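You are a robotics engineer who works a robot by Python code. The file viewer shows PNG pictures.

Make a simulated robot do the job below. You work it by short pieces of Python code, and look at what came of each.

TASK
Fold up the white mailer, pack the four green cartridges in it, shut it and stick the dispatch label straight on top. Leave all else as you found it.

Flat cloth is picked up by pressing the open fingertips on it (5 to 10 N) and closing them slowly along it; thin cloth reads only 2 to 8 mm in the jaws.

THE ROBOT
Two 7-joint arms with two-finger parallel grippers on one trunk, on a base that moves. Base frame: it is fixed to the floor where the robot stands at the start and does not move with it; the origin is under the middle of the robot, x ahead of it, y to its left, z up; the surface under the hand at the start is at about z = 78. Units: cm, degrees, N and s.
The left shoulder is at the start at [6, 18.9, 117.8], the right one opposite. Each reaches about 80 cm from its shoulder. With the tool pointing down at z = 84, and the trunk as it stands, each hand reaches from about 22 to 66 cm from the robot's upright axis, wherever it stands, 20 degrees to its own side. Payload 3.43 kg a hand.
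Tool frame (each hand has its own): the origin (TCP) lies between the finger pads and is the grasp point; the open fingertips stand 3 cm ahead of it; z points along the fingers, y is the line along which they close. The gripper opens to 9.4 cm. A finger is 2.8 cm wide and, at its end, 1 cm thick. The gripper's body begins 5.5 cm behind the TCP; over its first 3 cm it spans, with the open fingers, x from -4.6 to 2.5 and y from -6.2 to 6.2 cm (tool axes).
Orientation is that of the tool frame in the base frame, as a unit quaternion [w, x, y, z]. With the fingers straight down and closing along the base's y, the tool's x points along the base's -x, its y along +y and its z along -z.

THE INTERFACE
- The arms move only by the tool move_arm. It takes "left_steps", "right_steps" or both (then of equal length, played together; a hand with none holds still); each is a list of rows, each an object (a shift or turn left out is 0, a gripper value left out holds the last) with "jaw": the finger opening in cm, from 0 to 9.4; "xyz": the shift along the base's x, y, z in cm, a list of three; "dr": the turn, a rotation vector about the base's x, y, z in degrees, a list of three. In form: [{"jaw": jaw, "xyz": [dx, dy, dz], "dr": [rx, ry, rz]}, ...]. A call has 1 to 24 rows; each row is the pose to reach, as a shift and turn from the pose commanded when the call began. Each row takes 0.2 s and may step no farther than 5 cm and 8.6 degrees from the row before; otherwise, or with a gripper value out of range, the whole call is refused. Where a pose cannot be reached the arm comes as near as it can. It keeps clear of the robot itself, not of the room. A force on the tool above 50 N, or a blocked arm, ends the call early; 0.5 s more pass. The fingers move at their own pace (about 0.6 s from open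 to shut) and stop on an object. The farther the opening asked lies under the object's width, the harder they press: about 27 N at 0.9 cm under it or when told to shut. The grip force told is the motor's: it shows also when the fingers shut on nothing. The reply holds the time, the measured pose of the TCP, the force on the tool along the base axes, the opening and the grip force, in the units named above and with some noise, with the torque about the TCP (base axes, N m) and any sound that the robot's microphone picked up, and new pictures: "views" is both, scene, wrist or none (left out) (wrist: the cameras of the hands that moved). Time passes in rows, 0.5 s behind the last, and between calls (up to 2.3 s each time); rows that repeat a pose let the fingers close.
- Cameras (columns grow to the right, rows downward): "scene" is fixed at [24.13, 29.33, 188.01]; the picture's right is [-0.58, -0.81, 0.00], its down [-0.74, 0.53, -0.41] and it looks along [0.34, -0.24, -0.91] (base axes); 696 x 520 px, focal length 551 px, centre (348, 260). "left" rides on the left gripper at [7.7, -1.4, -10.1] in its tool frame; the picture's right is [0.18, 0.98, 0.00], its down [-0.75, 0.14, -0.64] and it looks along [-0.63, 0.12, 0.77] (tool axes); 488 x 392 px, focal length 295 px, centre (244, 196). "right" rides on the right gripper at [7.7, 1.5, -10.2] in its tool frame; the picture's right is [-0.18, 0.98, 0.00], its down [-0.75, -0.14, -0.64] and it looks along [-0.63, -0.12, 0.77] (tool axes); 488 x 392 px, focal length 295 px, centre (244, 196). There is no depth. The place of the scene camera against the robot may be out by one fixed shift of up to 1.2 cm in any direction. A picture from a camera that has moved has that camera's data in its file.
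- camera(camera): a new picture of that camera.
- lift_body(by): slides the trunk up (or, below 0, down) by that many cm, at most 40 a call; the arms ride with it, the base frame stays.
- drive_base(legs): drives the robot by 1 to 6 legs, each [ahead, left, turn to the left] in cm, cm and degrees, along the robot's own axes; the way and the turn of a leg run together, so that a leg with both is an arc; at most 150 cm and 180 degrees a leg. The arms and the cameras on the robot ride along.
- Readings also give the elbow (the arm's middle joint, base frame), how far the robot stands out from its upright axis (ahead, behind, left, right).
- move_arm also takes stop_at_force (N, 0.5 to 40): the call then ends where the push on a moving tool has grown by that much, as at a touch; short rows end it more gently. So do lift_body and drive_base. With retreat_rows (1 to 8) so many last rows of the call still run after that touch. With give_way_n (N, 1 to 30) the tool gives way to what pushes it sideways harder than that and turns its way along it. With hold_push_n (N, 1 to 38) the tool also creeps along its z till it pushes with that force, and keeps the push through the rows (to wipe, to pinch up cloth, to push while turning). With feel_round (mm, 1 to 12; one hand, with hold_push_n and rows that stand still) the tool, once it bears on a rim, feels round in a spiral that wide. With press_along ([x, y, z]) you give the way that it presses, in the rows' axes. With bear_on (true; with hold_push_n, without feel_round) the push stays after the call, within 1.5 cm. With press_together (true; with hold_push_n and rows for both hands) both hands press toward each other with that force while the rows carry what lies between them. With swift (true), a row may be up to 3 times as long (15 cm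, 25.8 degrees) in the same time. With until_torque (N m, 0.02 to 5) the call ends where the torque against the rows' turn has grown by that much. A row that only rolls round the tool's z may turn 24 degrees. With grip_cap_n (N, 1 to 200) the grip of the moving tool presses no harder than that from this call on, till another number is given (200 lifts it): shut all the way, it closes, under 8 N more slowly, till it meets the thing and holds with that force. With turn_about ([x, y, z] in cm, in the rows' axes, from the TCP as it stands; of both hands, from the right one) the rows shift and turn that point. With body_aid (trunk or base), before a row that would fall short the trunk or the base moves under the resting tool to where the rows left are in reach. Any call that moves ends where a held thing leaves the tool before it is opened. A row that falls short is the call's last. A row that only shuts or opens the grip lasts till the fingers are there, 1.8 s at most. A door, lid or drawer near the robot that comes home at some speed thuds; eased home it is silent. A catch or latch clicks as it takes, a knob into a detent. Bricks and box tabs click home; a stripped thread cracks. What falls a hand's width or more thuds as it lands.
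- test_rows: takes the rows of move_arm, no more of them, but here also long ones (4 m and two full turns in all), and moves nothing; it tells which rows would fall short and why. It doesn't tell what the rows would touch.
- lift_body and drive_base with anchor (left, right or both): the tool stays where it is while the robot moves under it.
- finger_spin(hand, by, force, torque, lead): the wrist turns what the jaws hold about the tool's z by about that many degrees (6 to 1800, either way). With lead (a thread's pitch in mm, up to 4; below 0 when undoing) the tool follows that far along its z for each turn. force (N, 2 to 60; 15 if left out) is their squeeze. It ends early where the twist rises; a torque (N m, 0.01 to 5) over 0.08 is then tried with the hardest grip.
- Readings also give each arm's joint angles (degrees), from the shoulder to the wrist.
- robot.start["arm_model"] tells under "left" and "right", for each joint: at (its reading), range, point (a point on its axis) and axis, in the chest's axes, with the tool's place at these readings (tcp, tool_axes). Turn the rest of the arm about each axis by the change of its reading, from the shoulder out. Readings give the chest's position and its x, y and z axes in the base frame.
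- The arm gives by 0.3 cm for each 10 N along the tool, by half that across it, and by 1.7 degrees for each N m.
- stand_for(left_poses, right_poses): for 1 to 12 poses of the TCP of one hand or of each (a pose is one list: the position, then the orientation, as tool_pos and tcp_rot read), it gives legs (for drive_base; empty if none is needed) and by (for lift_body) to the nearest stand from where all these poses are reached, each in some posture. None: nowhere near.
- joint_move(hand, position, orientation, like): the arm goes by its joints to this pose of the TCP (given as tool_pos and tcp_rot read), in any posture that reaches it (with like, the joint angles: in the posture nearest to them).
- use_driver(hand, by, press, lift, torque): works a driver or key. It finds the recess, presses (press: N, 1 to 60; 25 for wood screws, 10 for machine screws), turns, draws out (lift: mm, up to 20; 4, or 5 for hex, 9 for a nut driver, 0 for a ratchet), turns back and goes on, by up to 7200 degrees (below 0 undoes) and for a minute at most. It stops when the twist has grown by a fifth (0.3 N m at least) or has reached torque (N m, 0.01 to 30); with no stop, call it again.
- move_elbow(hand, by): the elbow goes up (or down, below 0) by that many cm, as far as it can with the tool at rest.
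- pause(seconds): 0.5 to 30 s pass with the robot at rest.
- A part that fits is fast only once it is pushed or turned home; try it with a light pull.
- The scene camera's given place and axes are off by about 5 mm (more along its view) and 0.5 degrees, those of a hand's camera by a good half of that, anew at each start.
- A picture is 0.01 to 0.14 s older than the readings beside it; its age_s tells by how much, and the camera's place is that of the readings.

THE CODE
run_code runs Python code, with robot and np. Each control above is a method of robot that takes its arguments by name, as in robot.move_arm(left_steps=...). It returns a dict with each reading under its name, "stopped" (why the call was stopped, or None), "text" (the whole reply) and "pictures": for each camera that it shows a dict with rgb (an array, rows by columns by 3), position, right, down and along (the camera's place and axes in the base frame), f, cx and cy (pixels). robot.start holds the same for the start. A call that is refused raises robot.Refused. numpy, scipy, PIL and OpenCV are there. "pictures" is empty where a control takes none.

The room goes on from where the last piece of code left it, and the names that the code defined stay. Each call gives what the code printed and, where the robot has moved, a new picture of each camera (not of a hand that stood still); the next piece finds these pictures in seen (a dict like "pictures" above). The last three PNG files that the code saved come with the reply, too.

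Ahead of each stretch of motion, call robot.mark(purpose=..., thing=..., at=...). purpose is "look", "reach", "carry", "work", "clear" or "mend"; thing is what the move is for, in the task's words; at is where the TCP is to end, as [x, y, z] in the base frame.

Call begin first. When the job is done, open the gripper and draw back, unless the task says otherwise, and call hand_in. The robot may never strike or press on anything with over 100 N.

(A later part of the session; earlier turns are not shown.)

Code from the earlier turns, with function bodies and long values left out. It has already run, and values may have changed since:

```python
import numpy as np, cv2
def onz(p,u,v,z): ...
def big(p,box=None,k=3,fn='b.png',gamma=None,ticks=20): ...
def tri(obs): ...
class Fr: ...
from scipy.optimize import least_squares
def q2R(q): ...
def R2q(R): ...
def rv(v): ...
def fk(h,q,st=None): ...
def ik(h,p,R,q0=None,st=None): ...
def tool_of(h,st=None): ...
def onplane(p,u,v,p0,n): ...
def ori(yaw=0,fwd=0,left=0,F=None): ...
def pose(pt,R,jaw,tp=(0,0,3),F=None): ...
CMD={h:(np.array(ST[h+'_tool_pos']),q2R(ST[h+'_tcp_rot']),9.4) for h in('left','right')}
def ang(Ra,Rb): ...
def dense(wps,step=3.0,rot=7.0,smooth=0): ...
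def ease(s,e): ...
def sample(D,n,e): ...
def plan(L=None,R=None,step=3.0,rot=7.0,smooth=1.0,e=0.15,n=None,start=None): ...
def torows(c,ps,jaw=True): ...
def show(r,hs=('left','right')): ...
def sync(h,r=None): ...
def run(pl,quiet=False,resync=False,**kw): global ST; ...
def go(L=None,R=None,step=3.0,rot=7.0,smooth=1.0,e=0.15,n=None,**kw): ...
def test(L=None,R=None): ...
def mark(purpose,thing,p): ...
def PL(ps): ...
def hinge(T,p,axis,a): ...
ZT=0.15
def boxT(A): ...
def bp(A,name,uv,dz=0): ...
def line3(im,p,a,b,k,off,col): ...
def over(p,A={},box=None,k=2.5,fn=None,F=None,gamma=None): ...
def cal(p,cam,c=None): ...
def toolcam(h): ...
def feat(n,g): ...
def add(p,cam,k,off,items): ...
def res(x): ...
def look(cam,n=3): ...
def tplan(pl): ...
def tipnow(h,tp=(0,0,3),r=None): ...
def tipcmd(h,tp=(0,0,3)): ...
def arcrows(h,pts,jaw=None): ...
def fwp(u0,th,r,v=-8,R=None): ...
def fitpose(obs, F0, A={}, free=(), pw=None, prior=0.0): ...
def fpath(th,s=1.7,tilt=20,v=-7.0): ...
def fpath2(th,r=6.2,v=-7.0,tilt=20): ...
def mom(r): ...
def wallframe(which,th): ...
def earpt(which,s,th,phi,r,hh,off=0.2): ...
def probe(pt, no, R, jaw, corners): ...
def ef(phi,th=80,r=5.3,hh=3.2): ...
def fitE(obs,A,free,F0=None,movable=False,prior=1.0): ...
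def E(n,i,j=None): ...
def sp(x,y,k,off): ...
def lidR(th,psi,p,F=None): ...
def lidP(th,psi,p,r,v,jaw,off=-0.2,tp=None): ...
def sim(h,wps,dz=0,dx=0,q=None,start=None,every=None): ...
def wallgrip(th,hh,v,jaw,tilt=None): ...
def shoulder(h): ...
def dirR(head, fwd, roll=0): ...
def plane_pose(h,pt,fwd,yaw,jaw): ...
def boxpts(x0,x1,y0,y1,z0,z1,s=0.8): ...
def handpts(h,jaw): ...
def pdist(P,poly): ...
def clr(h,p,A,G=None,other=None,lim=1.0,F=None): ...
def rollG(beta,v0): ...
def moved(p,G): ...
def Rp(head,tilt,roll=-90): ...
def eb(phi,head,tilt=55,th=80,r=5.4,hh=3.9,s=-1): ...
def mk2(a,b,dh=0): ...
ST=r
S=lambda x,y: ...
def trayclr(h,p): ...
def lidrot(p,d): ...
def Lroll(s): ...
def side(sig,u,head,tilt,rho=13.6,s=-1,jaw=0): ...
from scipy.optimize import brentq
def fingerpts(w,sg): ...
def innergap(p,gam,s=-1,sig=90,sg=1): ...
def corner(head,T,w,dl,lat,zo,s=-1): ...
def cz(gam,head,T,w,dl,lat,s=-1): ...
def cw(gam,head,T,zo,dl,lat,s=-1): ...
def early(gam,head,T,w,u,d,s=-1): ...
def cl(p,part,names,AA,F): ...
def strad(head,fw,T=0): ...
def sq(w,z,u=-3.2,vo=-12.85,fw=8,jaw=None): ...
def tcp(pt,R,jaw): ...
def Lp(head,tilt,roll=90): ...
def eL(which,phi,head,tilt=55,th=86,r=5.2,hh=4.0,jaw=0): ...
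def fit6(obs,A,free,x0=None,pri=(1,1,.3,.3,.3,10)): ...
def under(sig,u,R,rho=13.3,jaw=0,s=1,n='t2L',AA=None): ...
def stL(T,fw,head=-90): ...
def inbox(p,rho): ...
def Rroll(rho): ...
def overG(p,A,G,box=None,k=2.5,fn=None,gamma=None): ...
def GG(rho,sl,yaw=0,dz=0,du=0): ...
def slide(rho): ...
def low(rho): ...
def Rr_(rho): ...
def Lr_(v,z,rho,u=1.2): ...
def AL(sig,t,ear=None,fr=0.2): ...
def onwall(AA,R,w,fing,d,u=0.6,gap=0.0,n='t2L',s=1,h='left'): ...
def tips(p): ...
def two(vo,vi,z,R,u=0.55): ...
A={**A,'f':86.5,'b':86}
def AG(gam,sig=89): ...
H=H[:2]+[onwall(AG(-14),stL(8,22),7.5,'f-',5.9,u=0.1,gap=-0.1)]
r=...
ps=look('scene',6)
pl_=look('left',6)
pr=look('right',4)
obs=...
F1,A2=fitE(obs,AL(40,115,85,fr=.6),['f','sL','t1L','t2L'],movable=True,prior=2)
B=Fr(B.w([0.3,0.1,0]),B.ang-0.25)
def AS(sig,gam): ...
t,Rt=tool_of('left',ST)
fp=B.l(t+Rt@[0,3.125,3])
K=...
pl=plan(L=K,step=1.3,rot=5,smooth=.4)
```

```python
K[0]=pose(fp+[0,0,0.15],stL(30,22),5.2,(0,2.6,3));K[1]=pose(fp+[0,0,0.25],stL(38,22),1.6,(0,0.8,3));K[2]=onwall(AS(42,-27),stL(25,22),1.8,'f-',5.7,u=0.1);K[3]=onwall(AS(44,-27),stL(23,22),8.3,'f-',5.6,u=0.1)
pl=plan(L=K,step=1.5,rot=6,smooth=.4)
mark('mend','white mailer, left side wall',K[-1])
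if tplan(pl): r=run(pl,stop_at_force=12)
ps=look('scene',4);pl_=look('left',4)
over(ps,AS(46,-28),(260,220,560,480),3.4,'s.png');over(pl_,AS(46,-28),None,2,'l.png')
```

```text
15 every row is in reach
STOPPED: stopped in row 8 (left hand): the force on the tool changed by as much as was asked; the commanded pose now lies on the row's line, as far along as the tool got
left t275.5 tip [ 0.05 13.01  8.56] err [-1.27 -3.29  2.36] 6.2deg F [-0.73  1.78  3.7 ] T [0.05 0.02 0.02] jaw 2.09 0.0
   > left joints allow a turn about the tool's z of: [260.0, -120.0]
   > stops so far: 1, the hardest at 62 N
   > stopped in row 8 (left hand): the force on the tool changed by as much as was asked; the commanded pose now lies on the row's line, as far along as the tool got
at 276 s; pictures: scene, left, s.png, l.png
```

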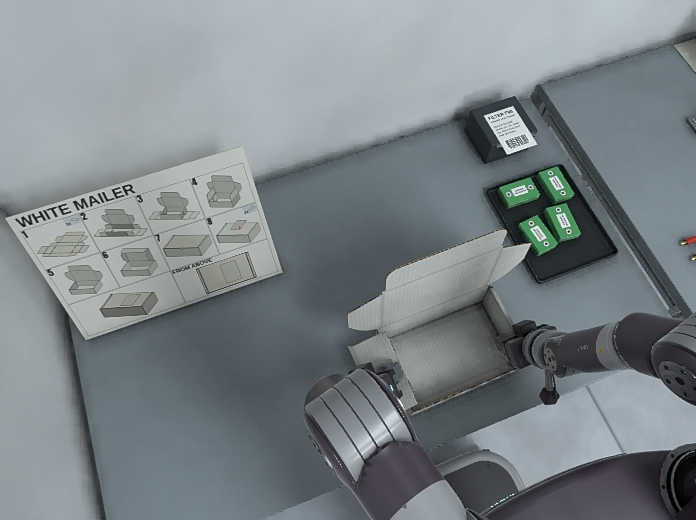

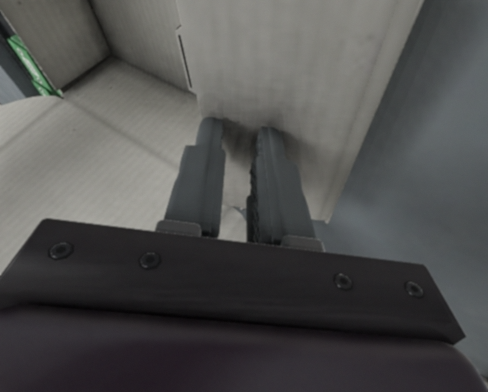

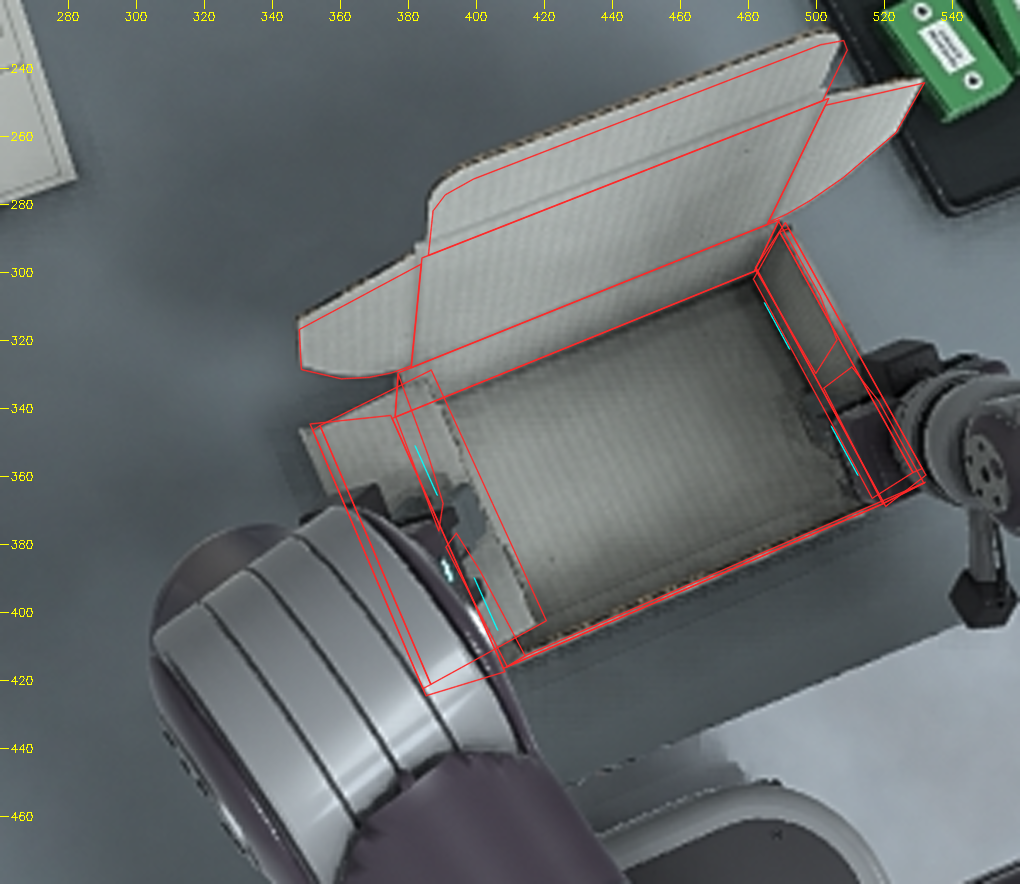

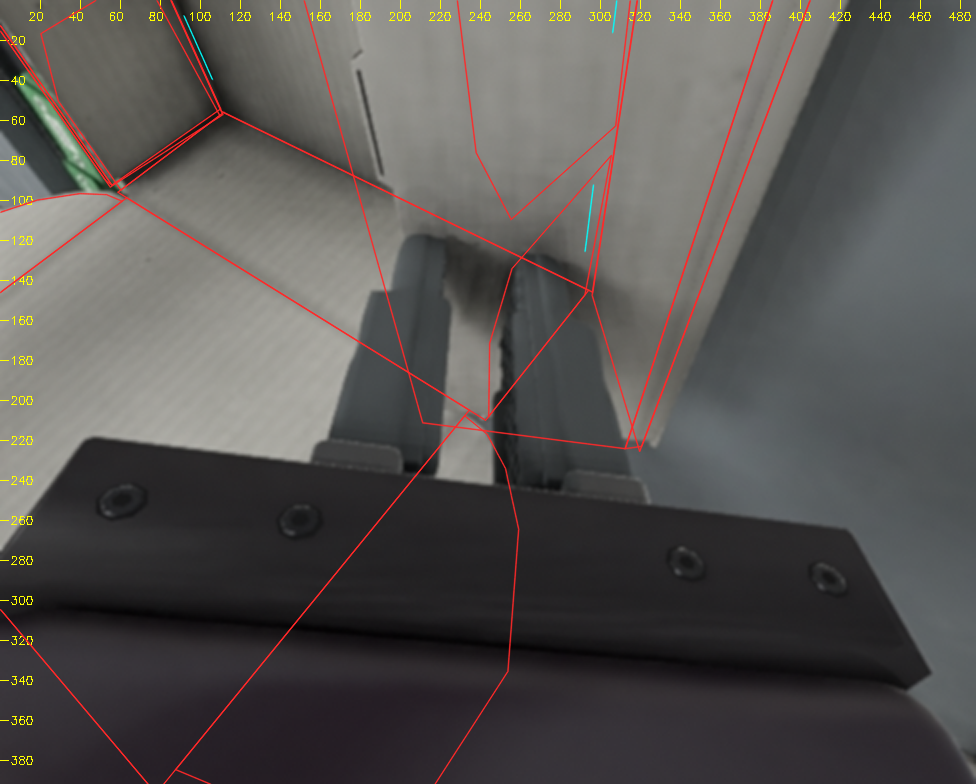

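```python
obs=[(pl_,'t2L',(-5.78,28.05),(181,26)),(pl_,'t2L',(-2.56,28.05),(196,95)),(pl_,'sL',(8.1,20.05),(326,222)),(pl_,'sL',[(-7.7,20.05),(7.7,20.05)],(419,6)),(pl_,'base',(7.9,-11.7),(111,55)),
(ps,'sL',(8.1,20.05),(349,346.5)),(ps,'t2L',(-7.4,28.05),(417,404)),(ps,'t2L',(7.4,28.05),(386,331)),(ps,'b',(15.45,-12.2),(489.5,285.5)),(ps,'f',[(-15.45,-12.2),(-15.45,12.2)],(425,408)),(ps,'f',[(-15.45,-12.2),(-15.45,12.2)],(514,369))]
F1,A2=fitE(obs,AS(40,-26),['f','sL','t1L'],movable=True,prior=3)
print(bp(A2,'t2L',[(0,20.65),(0,28.05)]),bp(A2,'sL',[(0,20.05)]));t,Rt=tool_of('left',ST);print(tips((t,Rt,2.09)))
CMD['left']=(t,Rt,2.09)
K2=[onwall(AS(40,-29),stL(26,22),2.4,'f-',5.7,u=0.1),onwall(AS(41,-29),stL(24,22),8.4,'f-',5.6,u=0.1),onwall(AS(42,-30),stL(43,22),8.7,'f-',5.6,u=0.1)]
for p in K2: print(tips(p),round(p[2],1),clr('left',p,A2,lim=.9))
pl=plan(L=K2,step=1.5,rot=6,smooth=.4)
if tplan(pl): r=run(pl,stop_at_force=14)
ps=look('scene',4);pl_=look('left',4)
over(ps,AS(42,-30),(260,220,560,480),3.4,'s.png');over(pl_,AS(42,-30),None,2,'l.png')
```

```text
shift [-0.07 -0.23 -0.53] {'f': 86.8, 'sL': 40.0, 't1L': 96.3} res [-0.2 -1.2  0.1  1.2  0.3 -0.   0.6  1.1  0.1  0.7 -1.1  1.4 -0.4 -0.4
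 -1.   1.3 -0.8 -0.6  0.6]
[[ 0.   17.83  5.48]
 [ 0.   11.21  8.79]] [ 0.   18.26  5.06]
(array([ 0.3, 13.9,  8. ]), array([-0.2, 12.2,  9.1]))
(array([ 0.5, 15.6,  7.7]), array([ 0.1, 13.4,  8.6])) 2.4 {'f+/t2L': 0.5, 'f-/t2L': 0.3}
(array([ 1.4, 21.1,  5.5]), array([ 0.1, 13.4,  8.7])) 8.4 {'f-/t2L': 0.4}
(array([ 2.4, 19.7,  3.3]), array([ 0.2, 13.3,  8.8])) 8.7 {'f-/t2L': 0.5}
8 every row is in reach
left t278.6 tip [ 1.03 16.48  6.12] err [-0.27 -0.05  0.03] 0.2deg F [-0.14  0.58  1.6 ] T [-0.04  0.05  0.01] jaw 8.72 0.1
   > left joints allow a turn about the tool's z of: [260.0, -110.0]
   > stops so far: 1, the hardest at 62 N
at 279 s; pictures: scene, left, s.png, l.png
```

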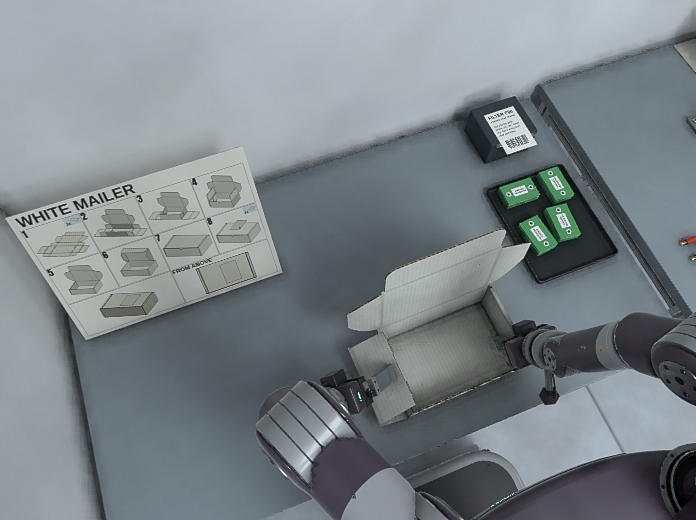

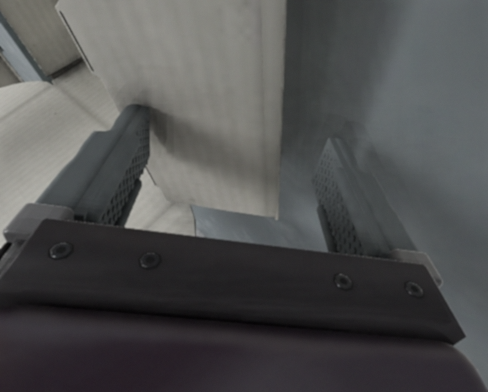

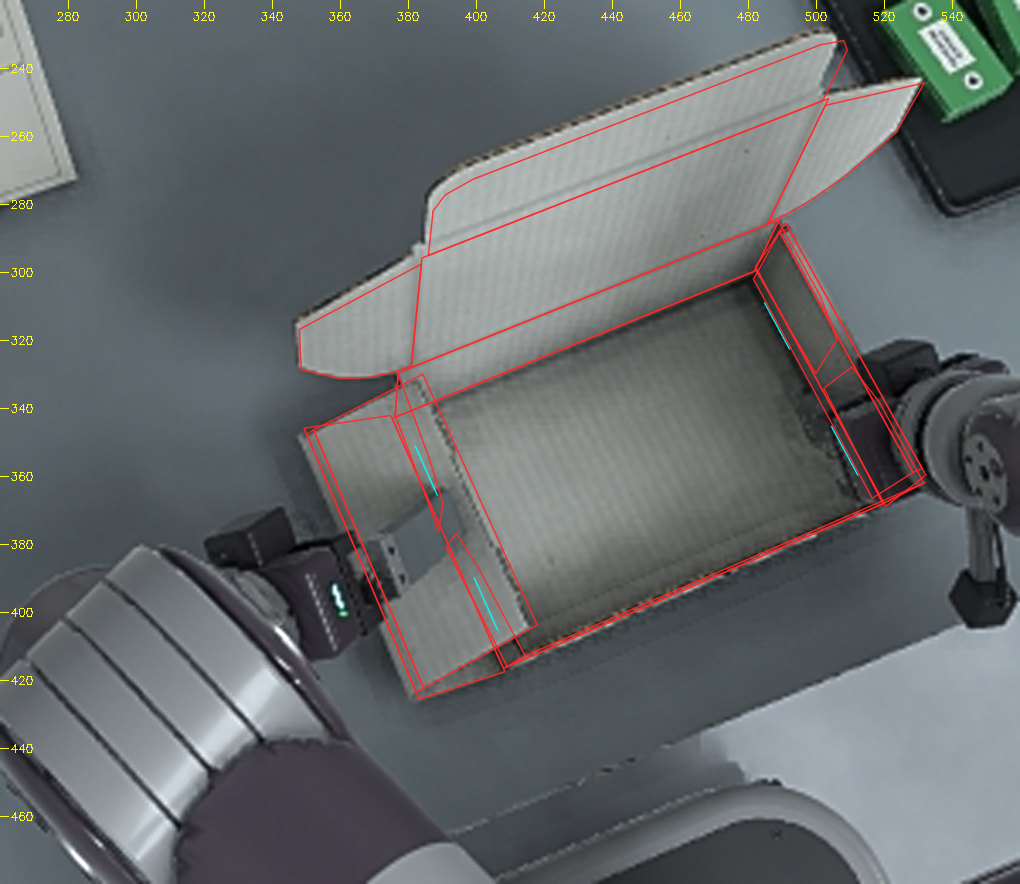

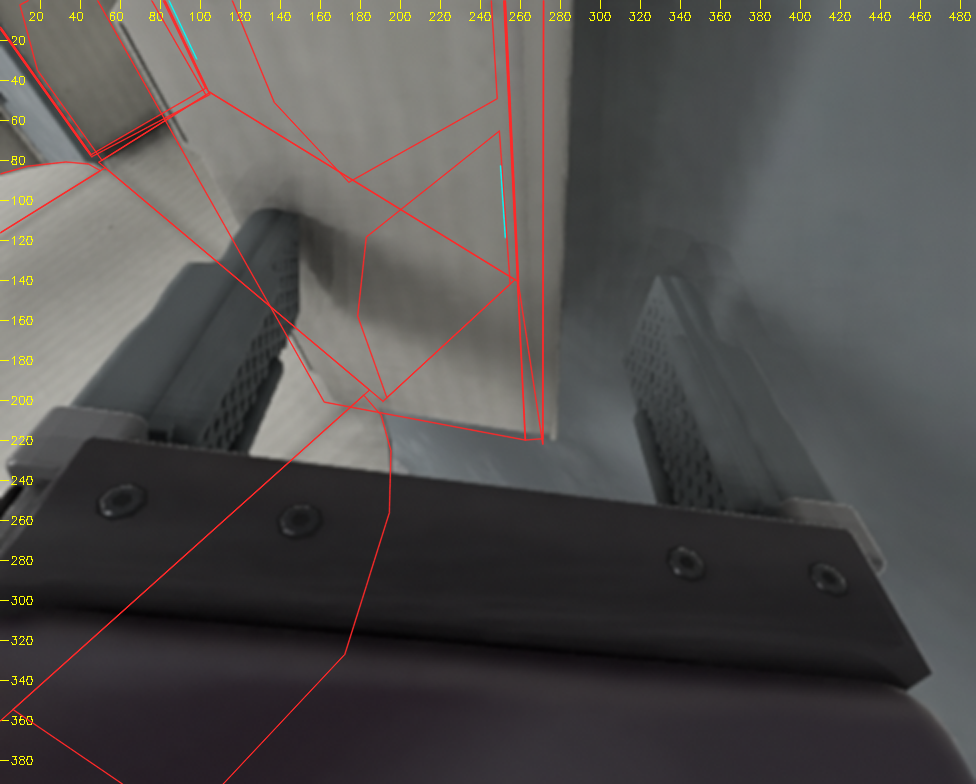

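```python
B=Fr(B.w([-0.07,-0.1,0]),B.ang-0.45)
def sgap(p,AA,fing='f+',n='sL',h='left'):
    Ti=np.linalg.inv(boxT(AA)[n]);w=p[2];sg=1 if fing=='f+' else -1
    P=np.array([(a,sg*w/2,z) for a in(-1.4,1.4) for z in np.arange(0,3.01,.05)]+[(a,sg*(w/2-.25),z) for a in(-1.1,1.1) for z in np.arange(-4.5,0,.05)])
    Q=B.l(P@p[1].T+p[0])@Ti[:3,:3].T+Ti[:3,3];m=np.abs(Q[:,1])<20.15
    tip=Ti[:3,:3]@B.l(p[0]+p[1]@[0,sg*w/2,3])+Ti[:3,3]
    if not m.any(): m=np.abs(Q[:,1])<np.abs(Q[:,1]).min()+.01
    return (ZT-0.1)-Q[m,2].max(),abs(tip[1])-12.4
def both(sig,gam,d,rho,fw=22,g=-0.05,x0=(35,6)):
    AA=AS(sig,gam);mk=lambda x:onwall(AA,stL(x[0],fw),x[1],'f-',d,u=0.1,gap=-0.1)
    def f(x):
        a,b=sgap(mk(x),AA);return[a-g,b-rho]
    s=least_squares(f,x0,diff_step=1e-2,x_scale=[10,1]);return mk(s.x),s.x,s.fun
spec=[(45,-36,5.8,6.8,22,(45,7)),(58,-32,5.8,6.5,22,(40,7)),(74,-24,5.8,6.2,22,(33,7)),(88,-10,5.8,6.0,22,(22,7)),(89,12,5.6,5.3,22,(15,6.5)),(89,34,5.2,4.2,22,(10,5.5)),(89,55,4.9,3.3,23,(8,4)),(89,72,5.0,2.7,24,(5,2.6))]
K3=[]
for sg,gm,d,rho,fw,x0 in spec:
    p,x,res=both(sg,gm,d,rho,fw,g=-0.05 if gm<0 else 0.05,x0=x0);K3.append(p);print(sg,gm,x,res,tips(p),clr('left',p,AS(sg,gm),lim=.6))
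```

```text
45 -36 [51.21  6.85] [-0.  0.] (array([ 2.2, 17.5,  4.7]), array([ 0.2, 13.2,  9.6])) {'f+/sL': 0.0, 'f+/t1L': 0.1, 'f-/t2L': 0.0}
58 -32 [49.24  6.95] [-0.  0.] (array([ 2.2, 16.1,  5.5]), array([ 0.2, 11.6, 10.4])) {'f+/sL': 0.0, 'f+/t1L': 0.3, 'f-/t2L': 0.0}
74 -24 [43.38  7.05] [-0.  0.] (array([ 2. , 14.3,  6.1]), array([ 0.2,  9.2, 10.5])) {'f+/sL': 0.0, 'f+/t1L': 0.5, 'f-/t2L': 0.0}
88 -10 [31.39  6.93] [-0.  0.] (array([ 1.5, 12.7,  6.1]), array([0.2, 6.8, 9.5])) {'f+/ebL': 0.0, 'f+/sL': 0.0, 'f-/t2L': 0.0}
89 12 [17.62  6.34] [-0.  0.] (array([ 0.9, 12.7,  5.4]), array([0.1, 6.6, 7.2])) {'f+/efL': 0.2, 'f+/ebL': 0.0, 'f+/sL': 0.1, 'f-/t2L': 0.0}
89 34 [11.2   5.17] [-0.  0.] (array([ 0.5, 12.6,  4.3]), array([0.1, 7.6, 5.3])) {'f+/efL': 0.0, 'f+/ebL': 0.0, 'f+/sL': 0.1, 'f+/t1L': 0.5, 'f-/t2L': 0.0}
89 55 [9.   3.71] [-0.  0.] (array([ 0.3, 12.6,  3.4]), array([0.1, 9. , 4. ])) {'f+/efL': 0.0, 'f+/ebL': 0.0, 'f+/sL': 0.1, 'f+/t1L': 0.5, 'f-/t2L': 0.0}
89 72 [5.83 2.37] [-0.  0.] (array([ 0.2, 12.6,  2.8]), array([ 0.1, 10.2,  3.1])) {'f+/efL': 0.0, 'f+/ebL': 0.0, 'f+/sL': 0.1, 'f+/t1L': 0.3, 'f-/t2L': 0.0}
at 279 s; pictures: none, as the robot has not moved
```

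```python
pl=plan(L=K3[:4],step=1.2,rot=4.5,smooth=.5)
mark('work','white mailer, left side wall and inner wall',K3[-1])
if tplan(pl): r=run(pl)
ps=look('scene',4);pl_=look('left',4)
over(ps,AS(88,-10),(260,220,560,480),3.4,'s.png');over(pl_,AS(88,-10),None,2,'l.png')
```

```text
10 every row is in reach
left t280.9 tip [0.73 9.69 7.76] err [-0.11 -0.05 -0.04] 0.6deg F [0.42 2.47 1.4 ] T [ 0.1  -0.14  0.11] jaw 7.04 0.4
   > left joints allow a turn about the tool's z of: [260.0, -120.0]
   > stops so far: 1, the hardest at 62 N
at 281 s; pictures: scene, left, s.png, l.png
```

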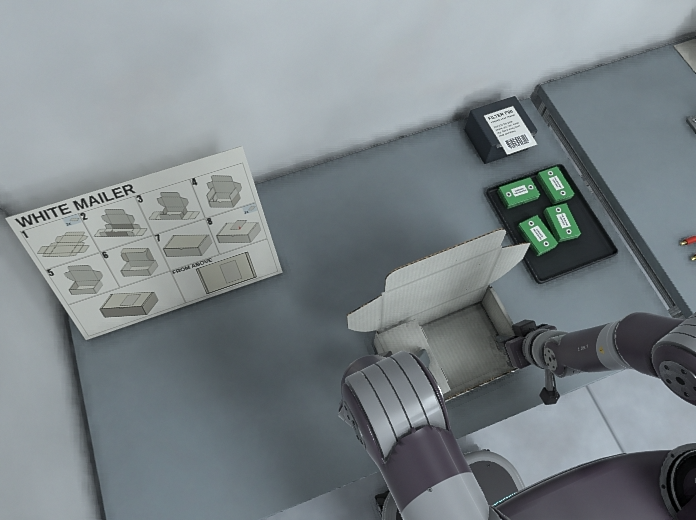

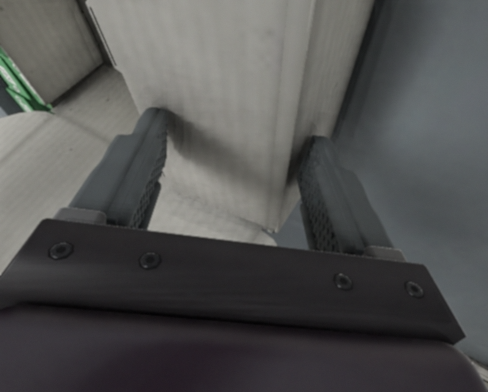

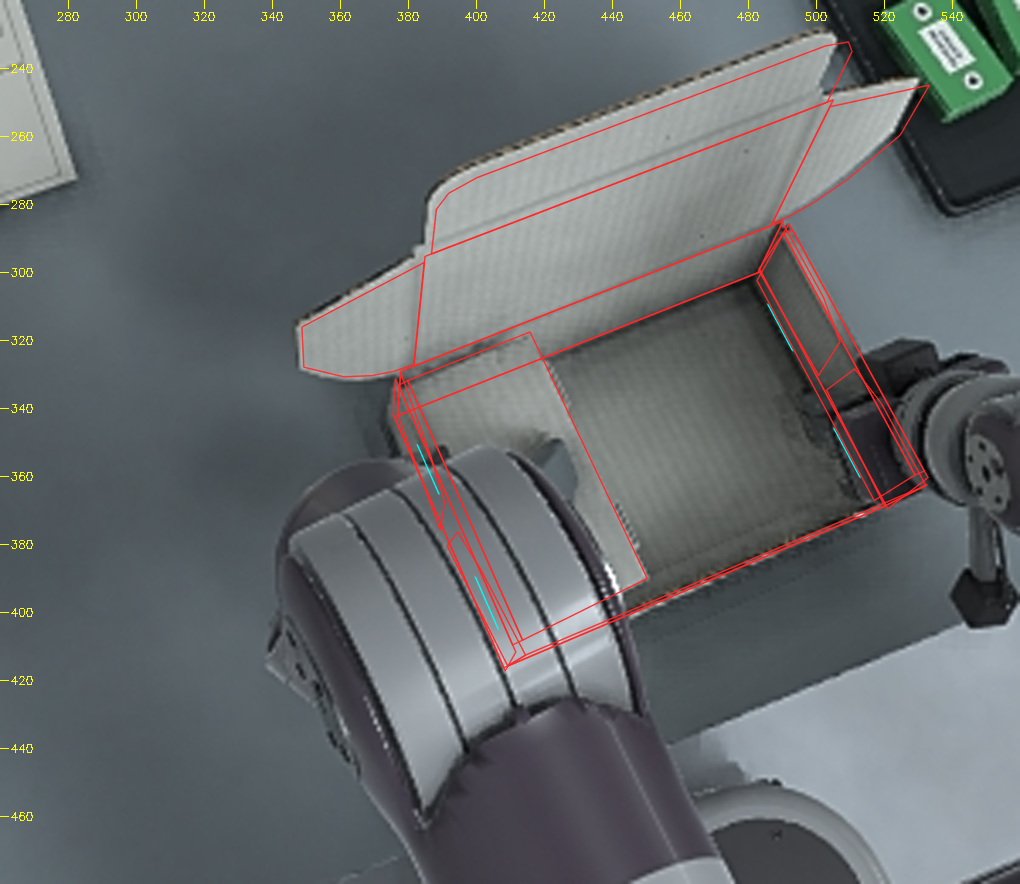

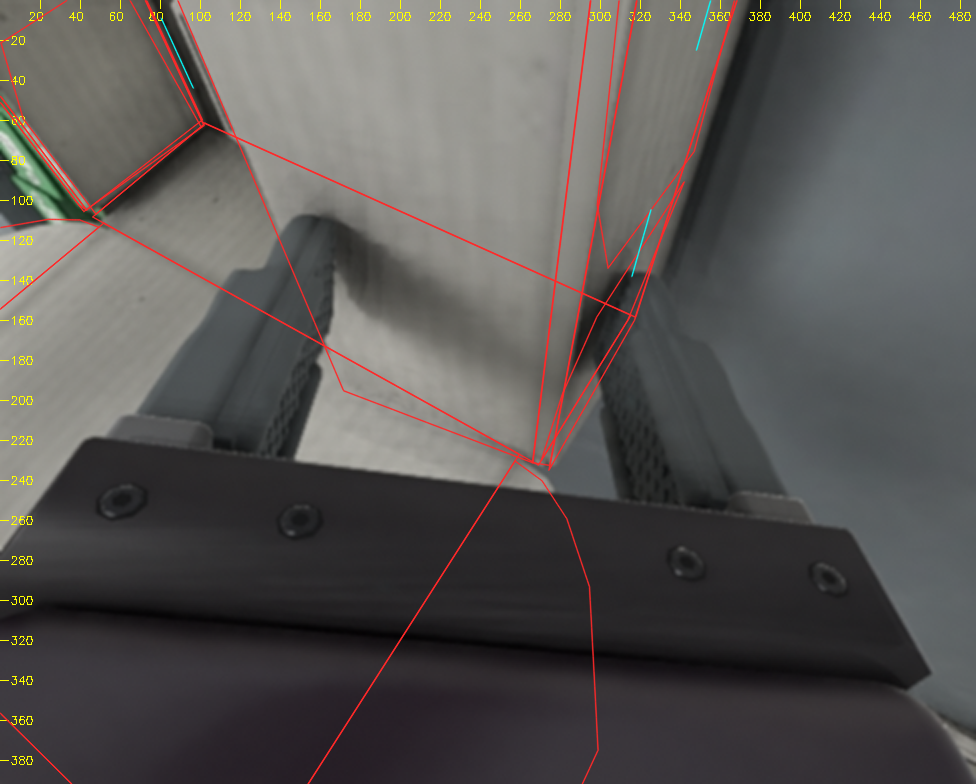

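```python
pl=plan(L=K3[4:],step=0.9,rot=4,smooth=.5)
if tplan(pl): r=run(pl,stop_at_force=14)
ps=look('scene',4);pl_=look('left',4)
over(ps,AS(89,72),(260,220,560,480),3.4,'s.png');over(pl_,AS(89,72),None,2,'l.png')
```

```text
9 every row is in reach
STOPPED: stopped in row 6 (left hand): the force on the tool changed by as much as was asked; the commanded pose now lies on the row's line, as far along as the tool got
left t282.8 tip [0.45 9.9  5.95] err [ 0.4  -1.09  2.96] 8.8deg F [1.92 4.29 0.4 ] T [ 0.02 -0.    0.16] jaw 5.16 3.1
   > left joints allow a turn about the tool's z of: [260.0, -140.0]
   > stops so far: 1, the hardest at 62 N
   > stopped in row 6 (left hand): the force on the tool changed by as much as was asked; the commanded pose now lies on the row's line, as far along as the tool got
at 283 s; pictures: scene, left, s.png, l.png
```

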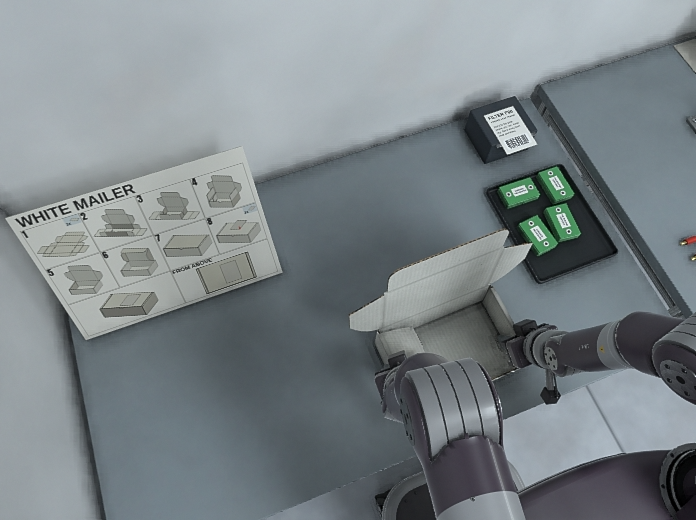

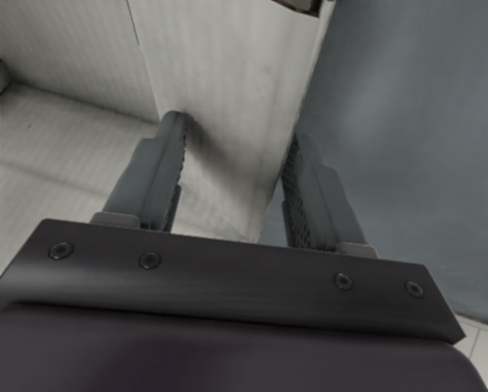

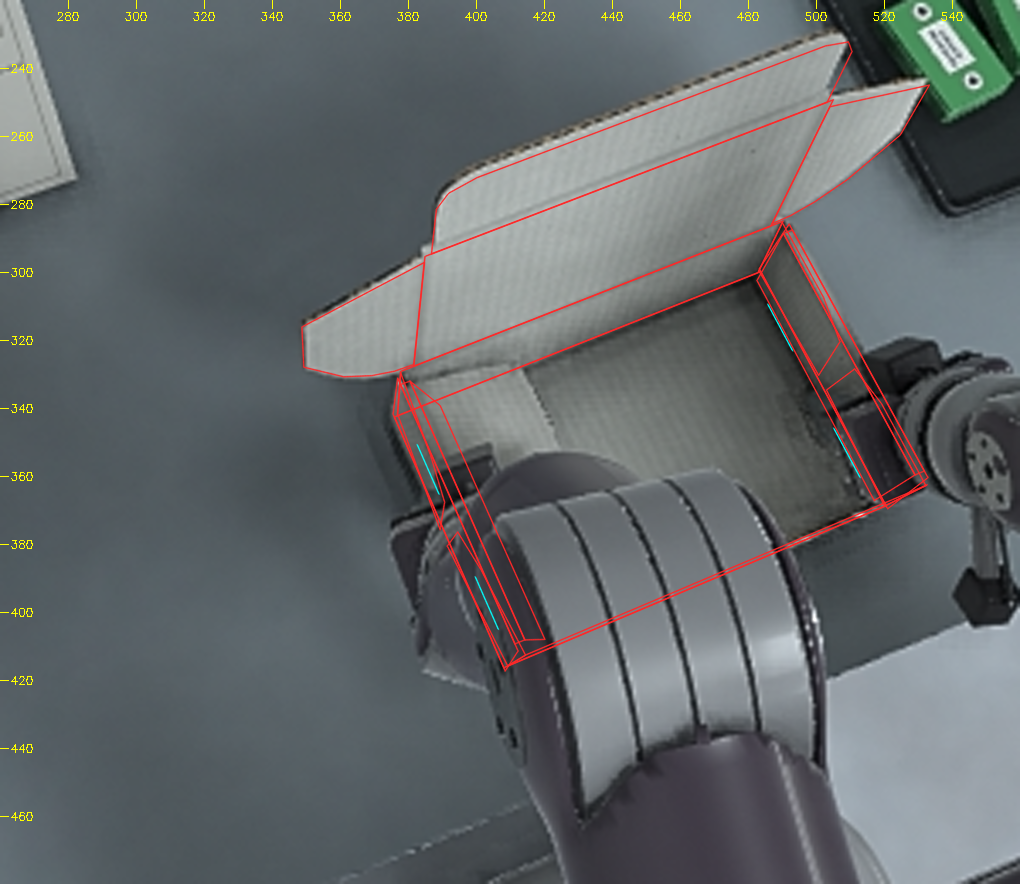

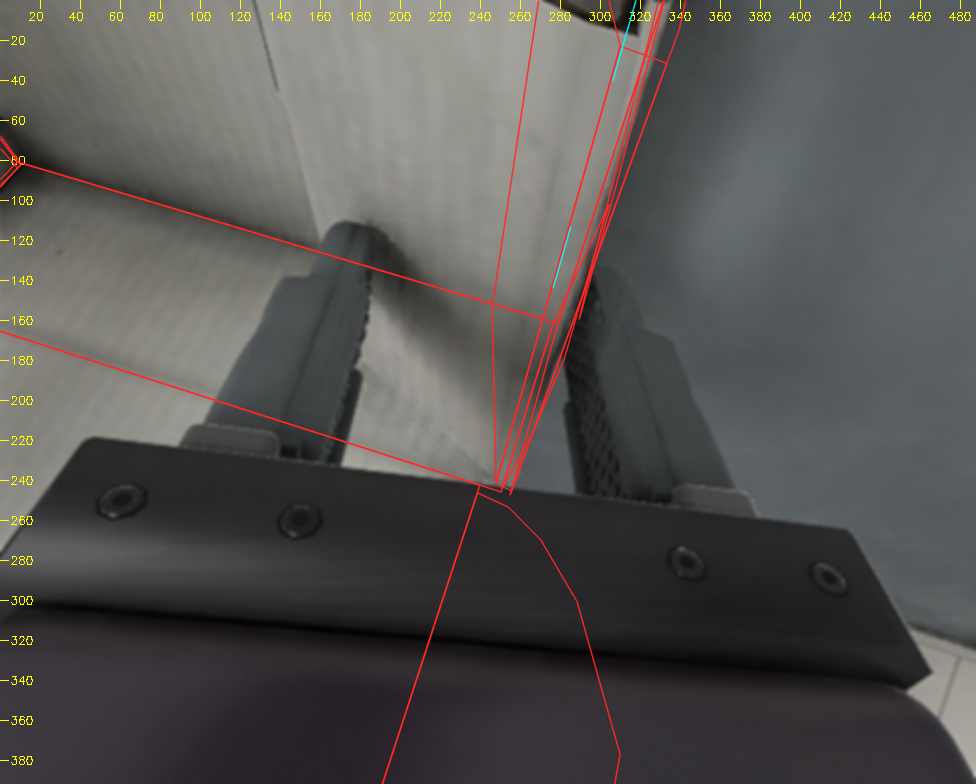

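```python
pl_=look('left',6);ps=look('scene',6)
big(pl_,(120,0,380,260),3.7,'l.png',gamma='auto');big(ps,(340,300,460,400),8,'s.png',gamma='auto')
t,Rt=tool_of('left',ST);CMD['left']=(t,Rt,5.1);print(tips((t,Rt,5.16)),B.dl(Rt[:,2]),ST['left_joint angles']);show(ST,['right'])
obs=[(pl_,'t2L',(-2.56,28.05),(144,50)),(pl_,'t2L',[(-7.4,28.05),(7.4,28.05)],(158,112)),(pl_,'t2L',(-7.7,20.65),(304,10)),(pl_,'t1L',(-7.7,20.05),(321,17)),(pl_,'sL',[(-7.7,20.05),(7.7,20.05)],(293,130)),(pl_,'sL',[(-7.7,20.05),(7.7,20.05)],(258,235)),(pl_,'base',(7.9,-11.7),(11,81)),
(ps,'t2L',(7.4,28.05),(412,327.5)),(ps,'b',(15.45,12.2),(377.5,330)),(ps,'b',(15.45,-12.2),(490,286))]
F1,A2=fitE(obs,AS(89,25),['sL','t1L','t2L'],movable=True,prior=3)
```

```text
(array([ 0.7, 12.4,  5.4]), array([0.2, 7.4, 6.6])) [ 0.37 -0.25 -0.9 ] [-8.6, 18.4, 56.6, 100.5, -29.5, -22.4, 36.5]
STOPPED: stopped in row 6 (left hand): the force on the tool changed by as much as was asked; the commanded pose now lies on the row's line, as far along as the tool got
right t282.8 tip [ -1.57 -12.53   1.  ] err [ 0.06 -0.27  0.05] 0.5deg F [-0.57 -3.95 -0.1 ] T [ 0.02 -0.05  0.02] jaw 1.29 27.3
   > left joints allow a turn about the tool's z of: [260.0, -140.0]
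   > stops so far: 1, the hardest at 62 N
   > stopped in row 6 (left hand): the force on the tool changed by as much as was asked; the commanded pose now lies on the row's line, as far along as the tool got
shift [-0.19 -0.24  0.24] {'sL': 89.1, 't1L': 108.7, 't2L': 7.2} res [ 0.9  2.5  0.7 -1.4 -1.9  3.9  1.3 -3.6 -2.4  1.8  0.   0.4 -1.1  1.7
 -0.2  1.4 -0.8]
at 283 s; pictures: l.png, s.png
```

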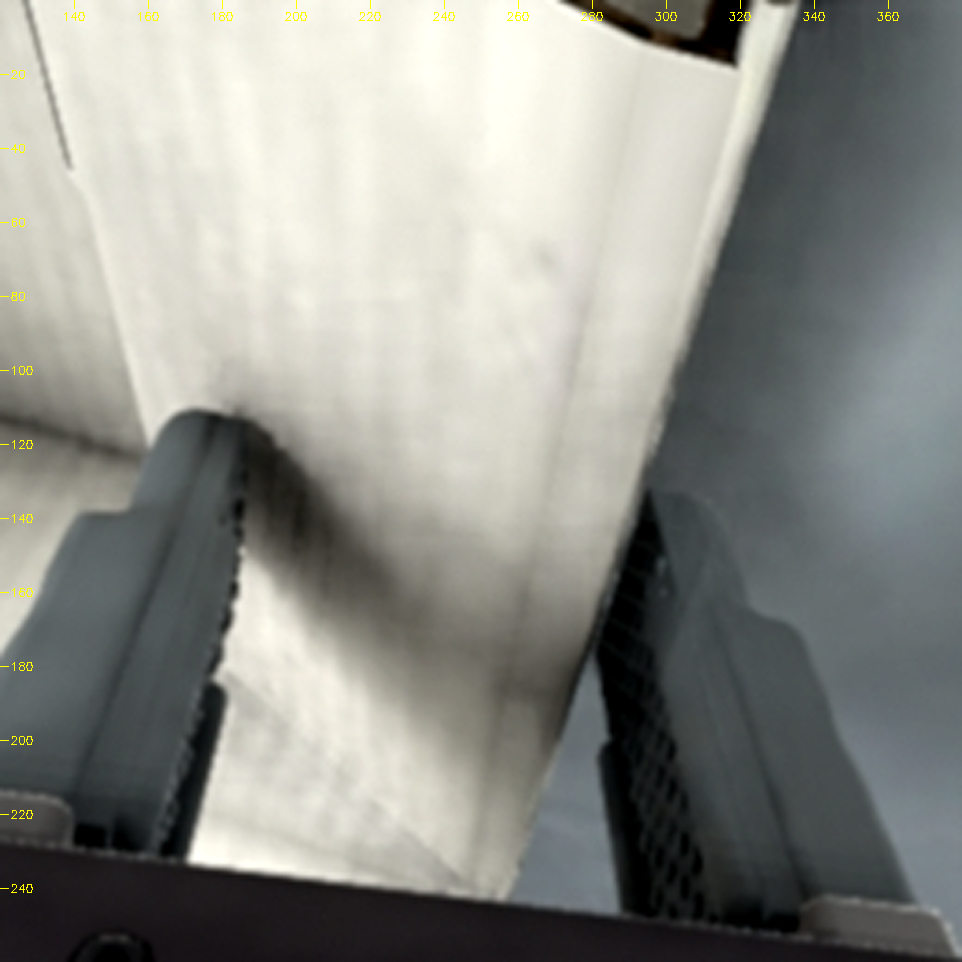

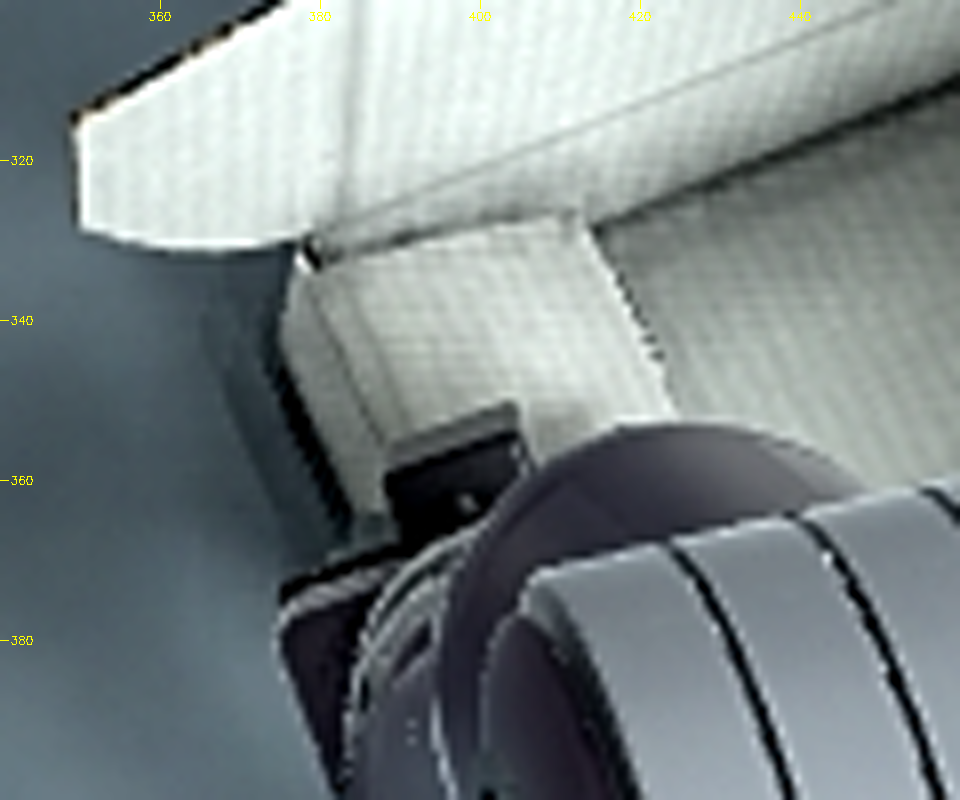

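```python
sync('right')
def AS(sig,gam):
    t=180+gam-sig;t1=min(t*0.88,103);return {**A,'f':87,'b':86,'sL':sig,'t1L':t1,'t2L':t-t1,'efL':89,'ebL':89}
spec=[(89,38,5.2,4.1,22,(10,5.5)),(89,55,4.9,3.2,23,(8,4)),(89,70,5.0,2.6,24,(5,2.6))]
for sg,gm,d,rho,fw,x0 in spec:
    p,x,res=both(sg,gm,d,rho,fw,g=0.3,x0=x0);print(gm,x,tips(p))
    pl=plan(L=[p],n=3,e=0)
    if not tplan(pl): break
    r=run(pl)
    if r['stopped'] or np.linalg.norm(r['left_wrist_force'])>13: break
ps=look('scene',4);pl_=look('left',4)
big(ps,(330,280,560,440),4.6,'s.png');big(pl_,(120,0,380,260),3.7,'l.png',gamma='auto')
```

```text
38 [8.21 5.17] (array([ 0.4, 12.9,  4.2]), array([0.1, 7.8, 4.9]))
3 every row is in reach
left t283.9 tip [ 0.16 10.09  4.39] err [-0.08 -0.22 -0.19] 0.4deg F [-0.56 -0.24  1.9 ] T [-0.08 -0.02  0.  ] jaw 5.17 1.3
   > left joints allow a turn about the tool's z of: [240.0, -150.0]
   > stops so far: 1, the hardest at 62 N
55 [9.56 3.97] (array([ 0.4, 12.9,  3.3]), array([0.1, 9. , 3.9]))
3 every row is in reach
left t285.1 tip [ 0.06 10.59  3.74] err [-0.19 -0.31  0.09] 0.2deg F [ 0.77 -1.46  2.8 ] T [-0.09 -0.02  0.03] jaw 3.95 1.0
   > left joints allow a turn about the tool's z of: [220.0, -150.0]
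   > stops so far: 1, the hardest at 62 N
70 [8.1  2.81] (array([ 0.3, 12.9,  2.7]), array([ 0.1, 10.1,  3.1]))
3 every row is in reach
left t286.1 tip [ 0.06 11.26  2.87] err [-0.12 -0.2  -0.05] 0.5deg F [ 0.51 -2.04  0.1 ] T [-0.07  0.01 -0.01] jaw 2.83 1.2
   > left joints allow a turn about the tool's z of: [200.0, -150.0]
   > stops so far: 1, the hardest at 62 N
at 286 s; pictures: scene, left, s.png, l.png
```

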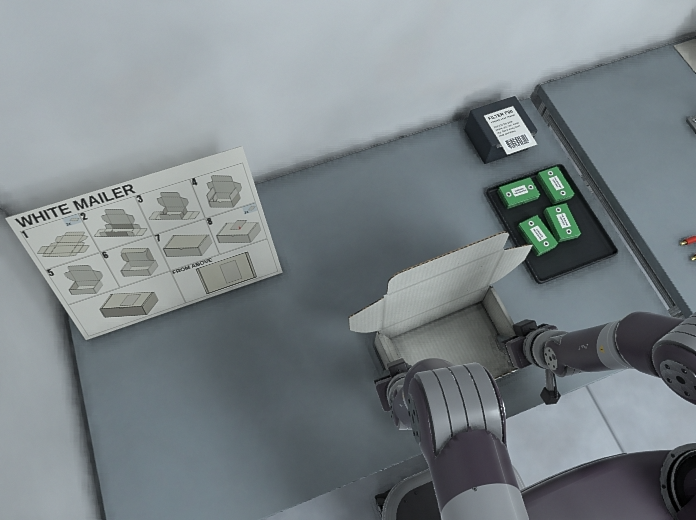

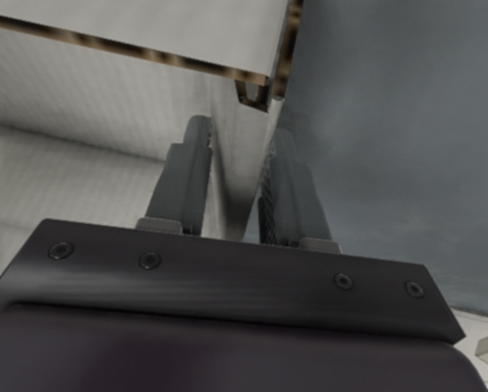

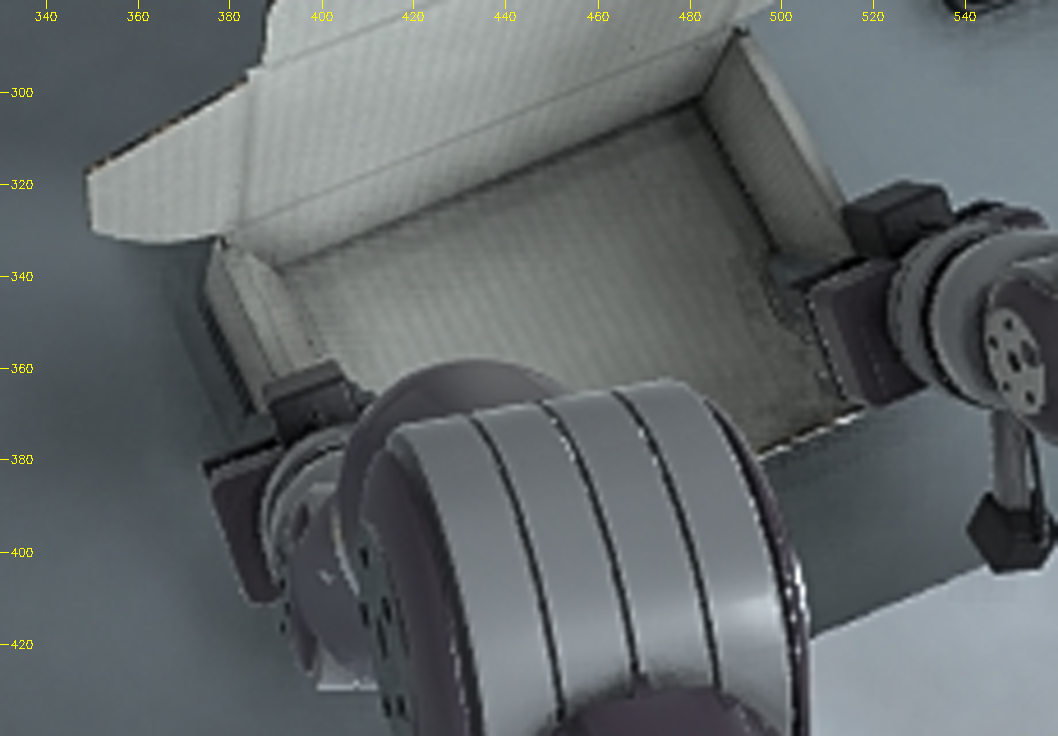

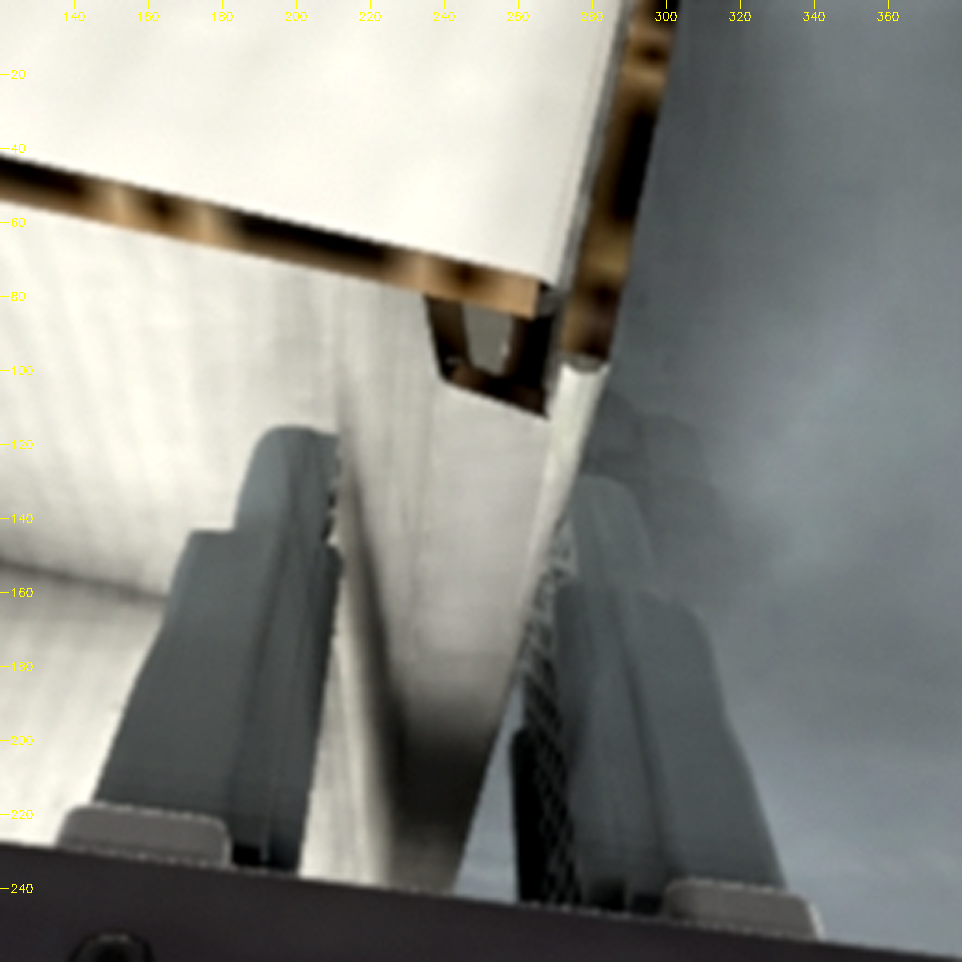

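```python
rows=[pose([0.1,11.8,2.6],stL(5,24),2.2),pose([0.1,12.1,2.4],stL(2,24),1.6),pose([0.1,12.25,2.3],stL(0,24),0.0)]
rows+=[rows[-1]]*3
pl={'left':rows}
if tplan(pl): r=run(pl,grip_cap_n=20)
show(r,['right'])
pl_=look('left',4);big(pl_,(140,20,340,220),4.8,'l.png',gamma='auto')
```

```text
6 every row is in reach
left t287.4 tip [ 0.16 11.51  3.  ] err [ 0.05 -0.65  0.7 ] 1.7deg F [ 1.24 -9.99 15.8 ] T [-1.17  0.24 -0.04] jaw 2.64 17.3
   > left joints allow a turn about the tool's z of: [170.0, -200.0]
   > stops so far: 1, the hardest at 62 N
right t287.4 tip [ -1.58 -12.36   0.9 ] err [ 0.    0.16 -0.1 ] 0.2deg F [-0.42  7.11  1.5 ] T [ 0.14  0.32 -0.01] jaw 1.29 26.4
   > left joints allow a turn about the tool's z of: [170.0, -200.0]
   > stops so far: 1, the hardest at 62 N
at 287 s; pictures: scene, left, l.png
```

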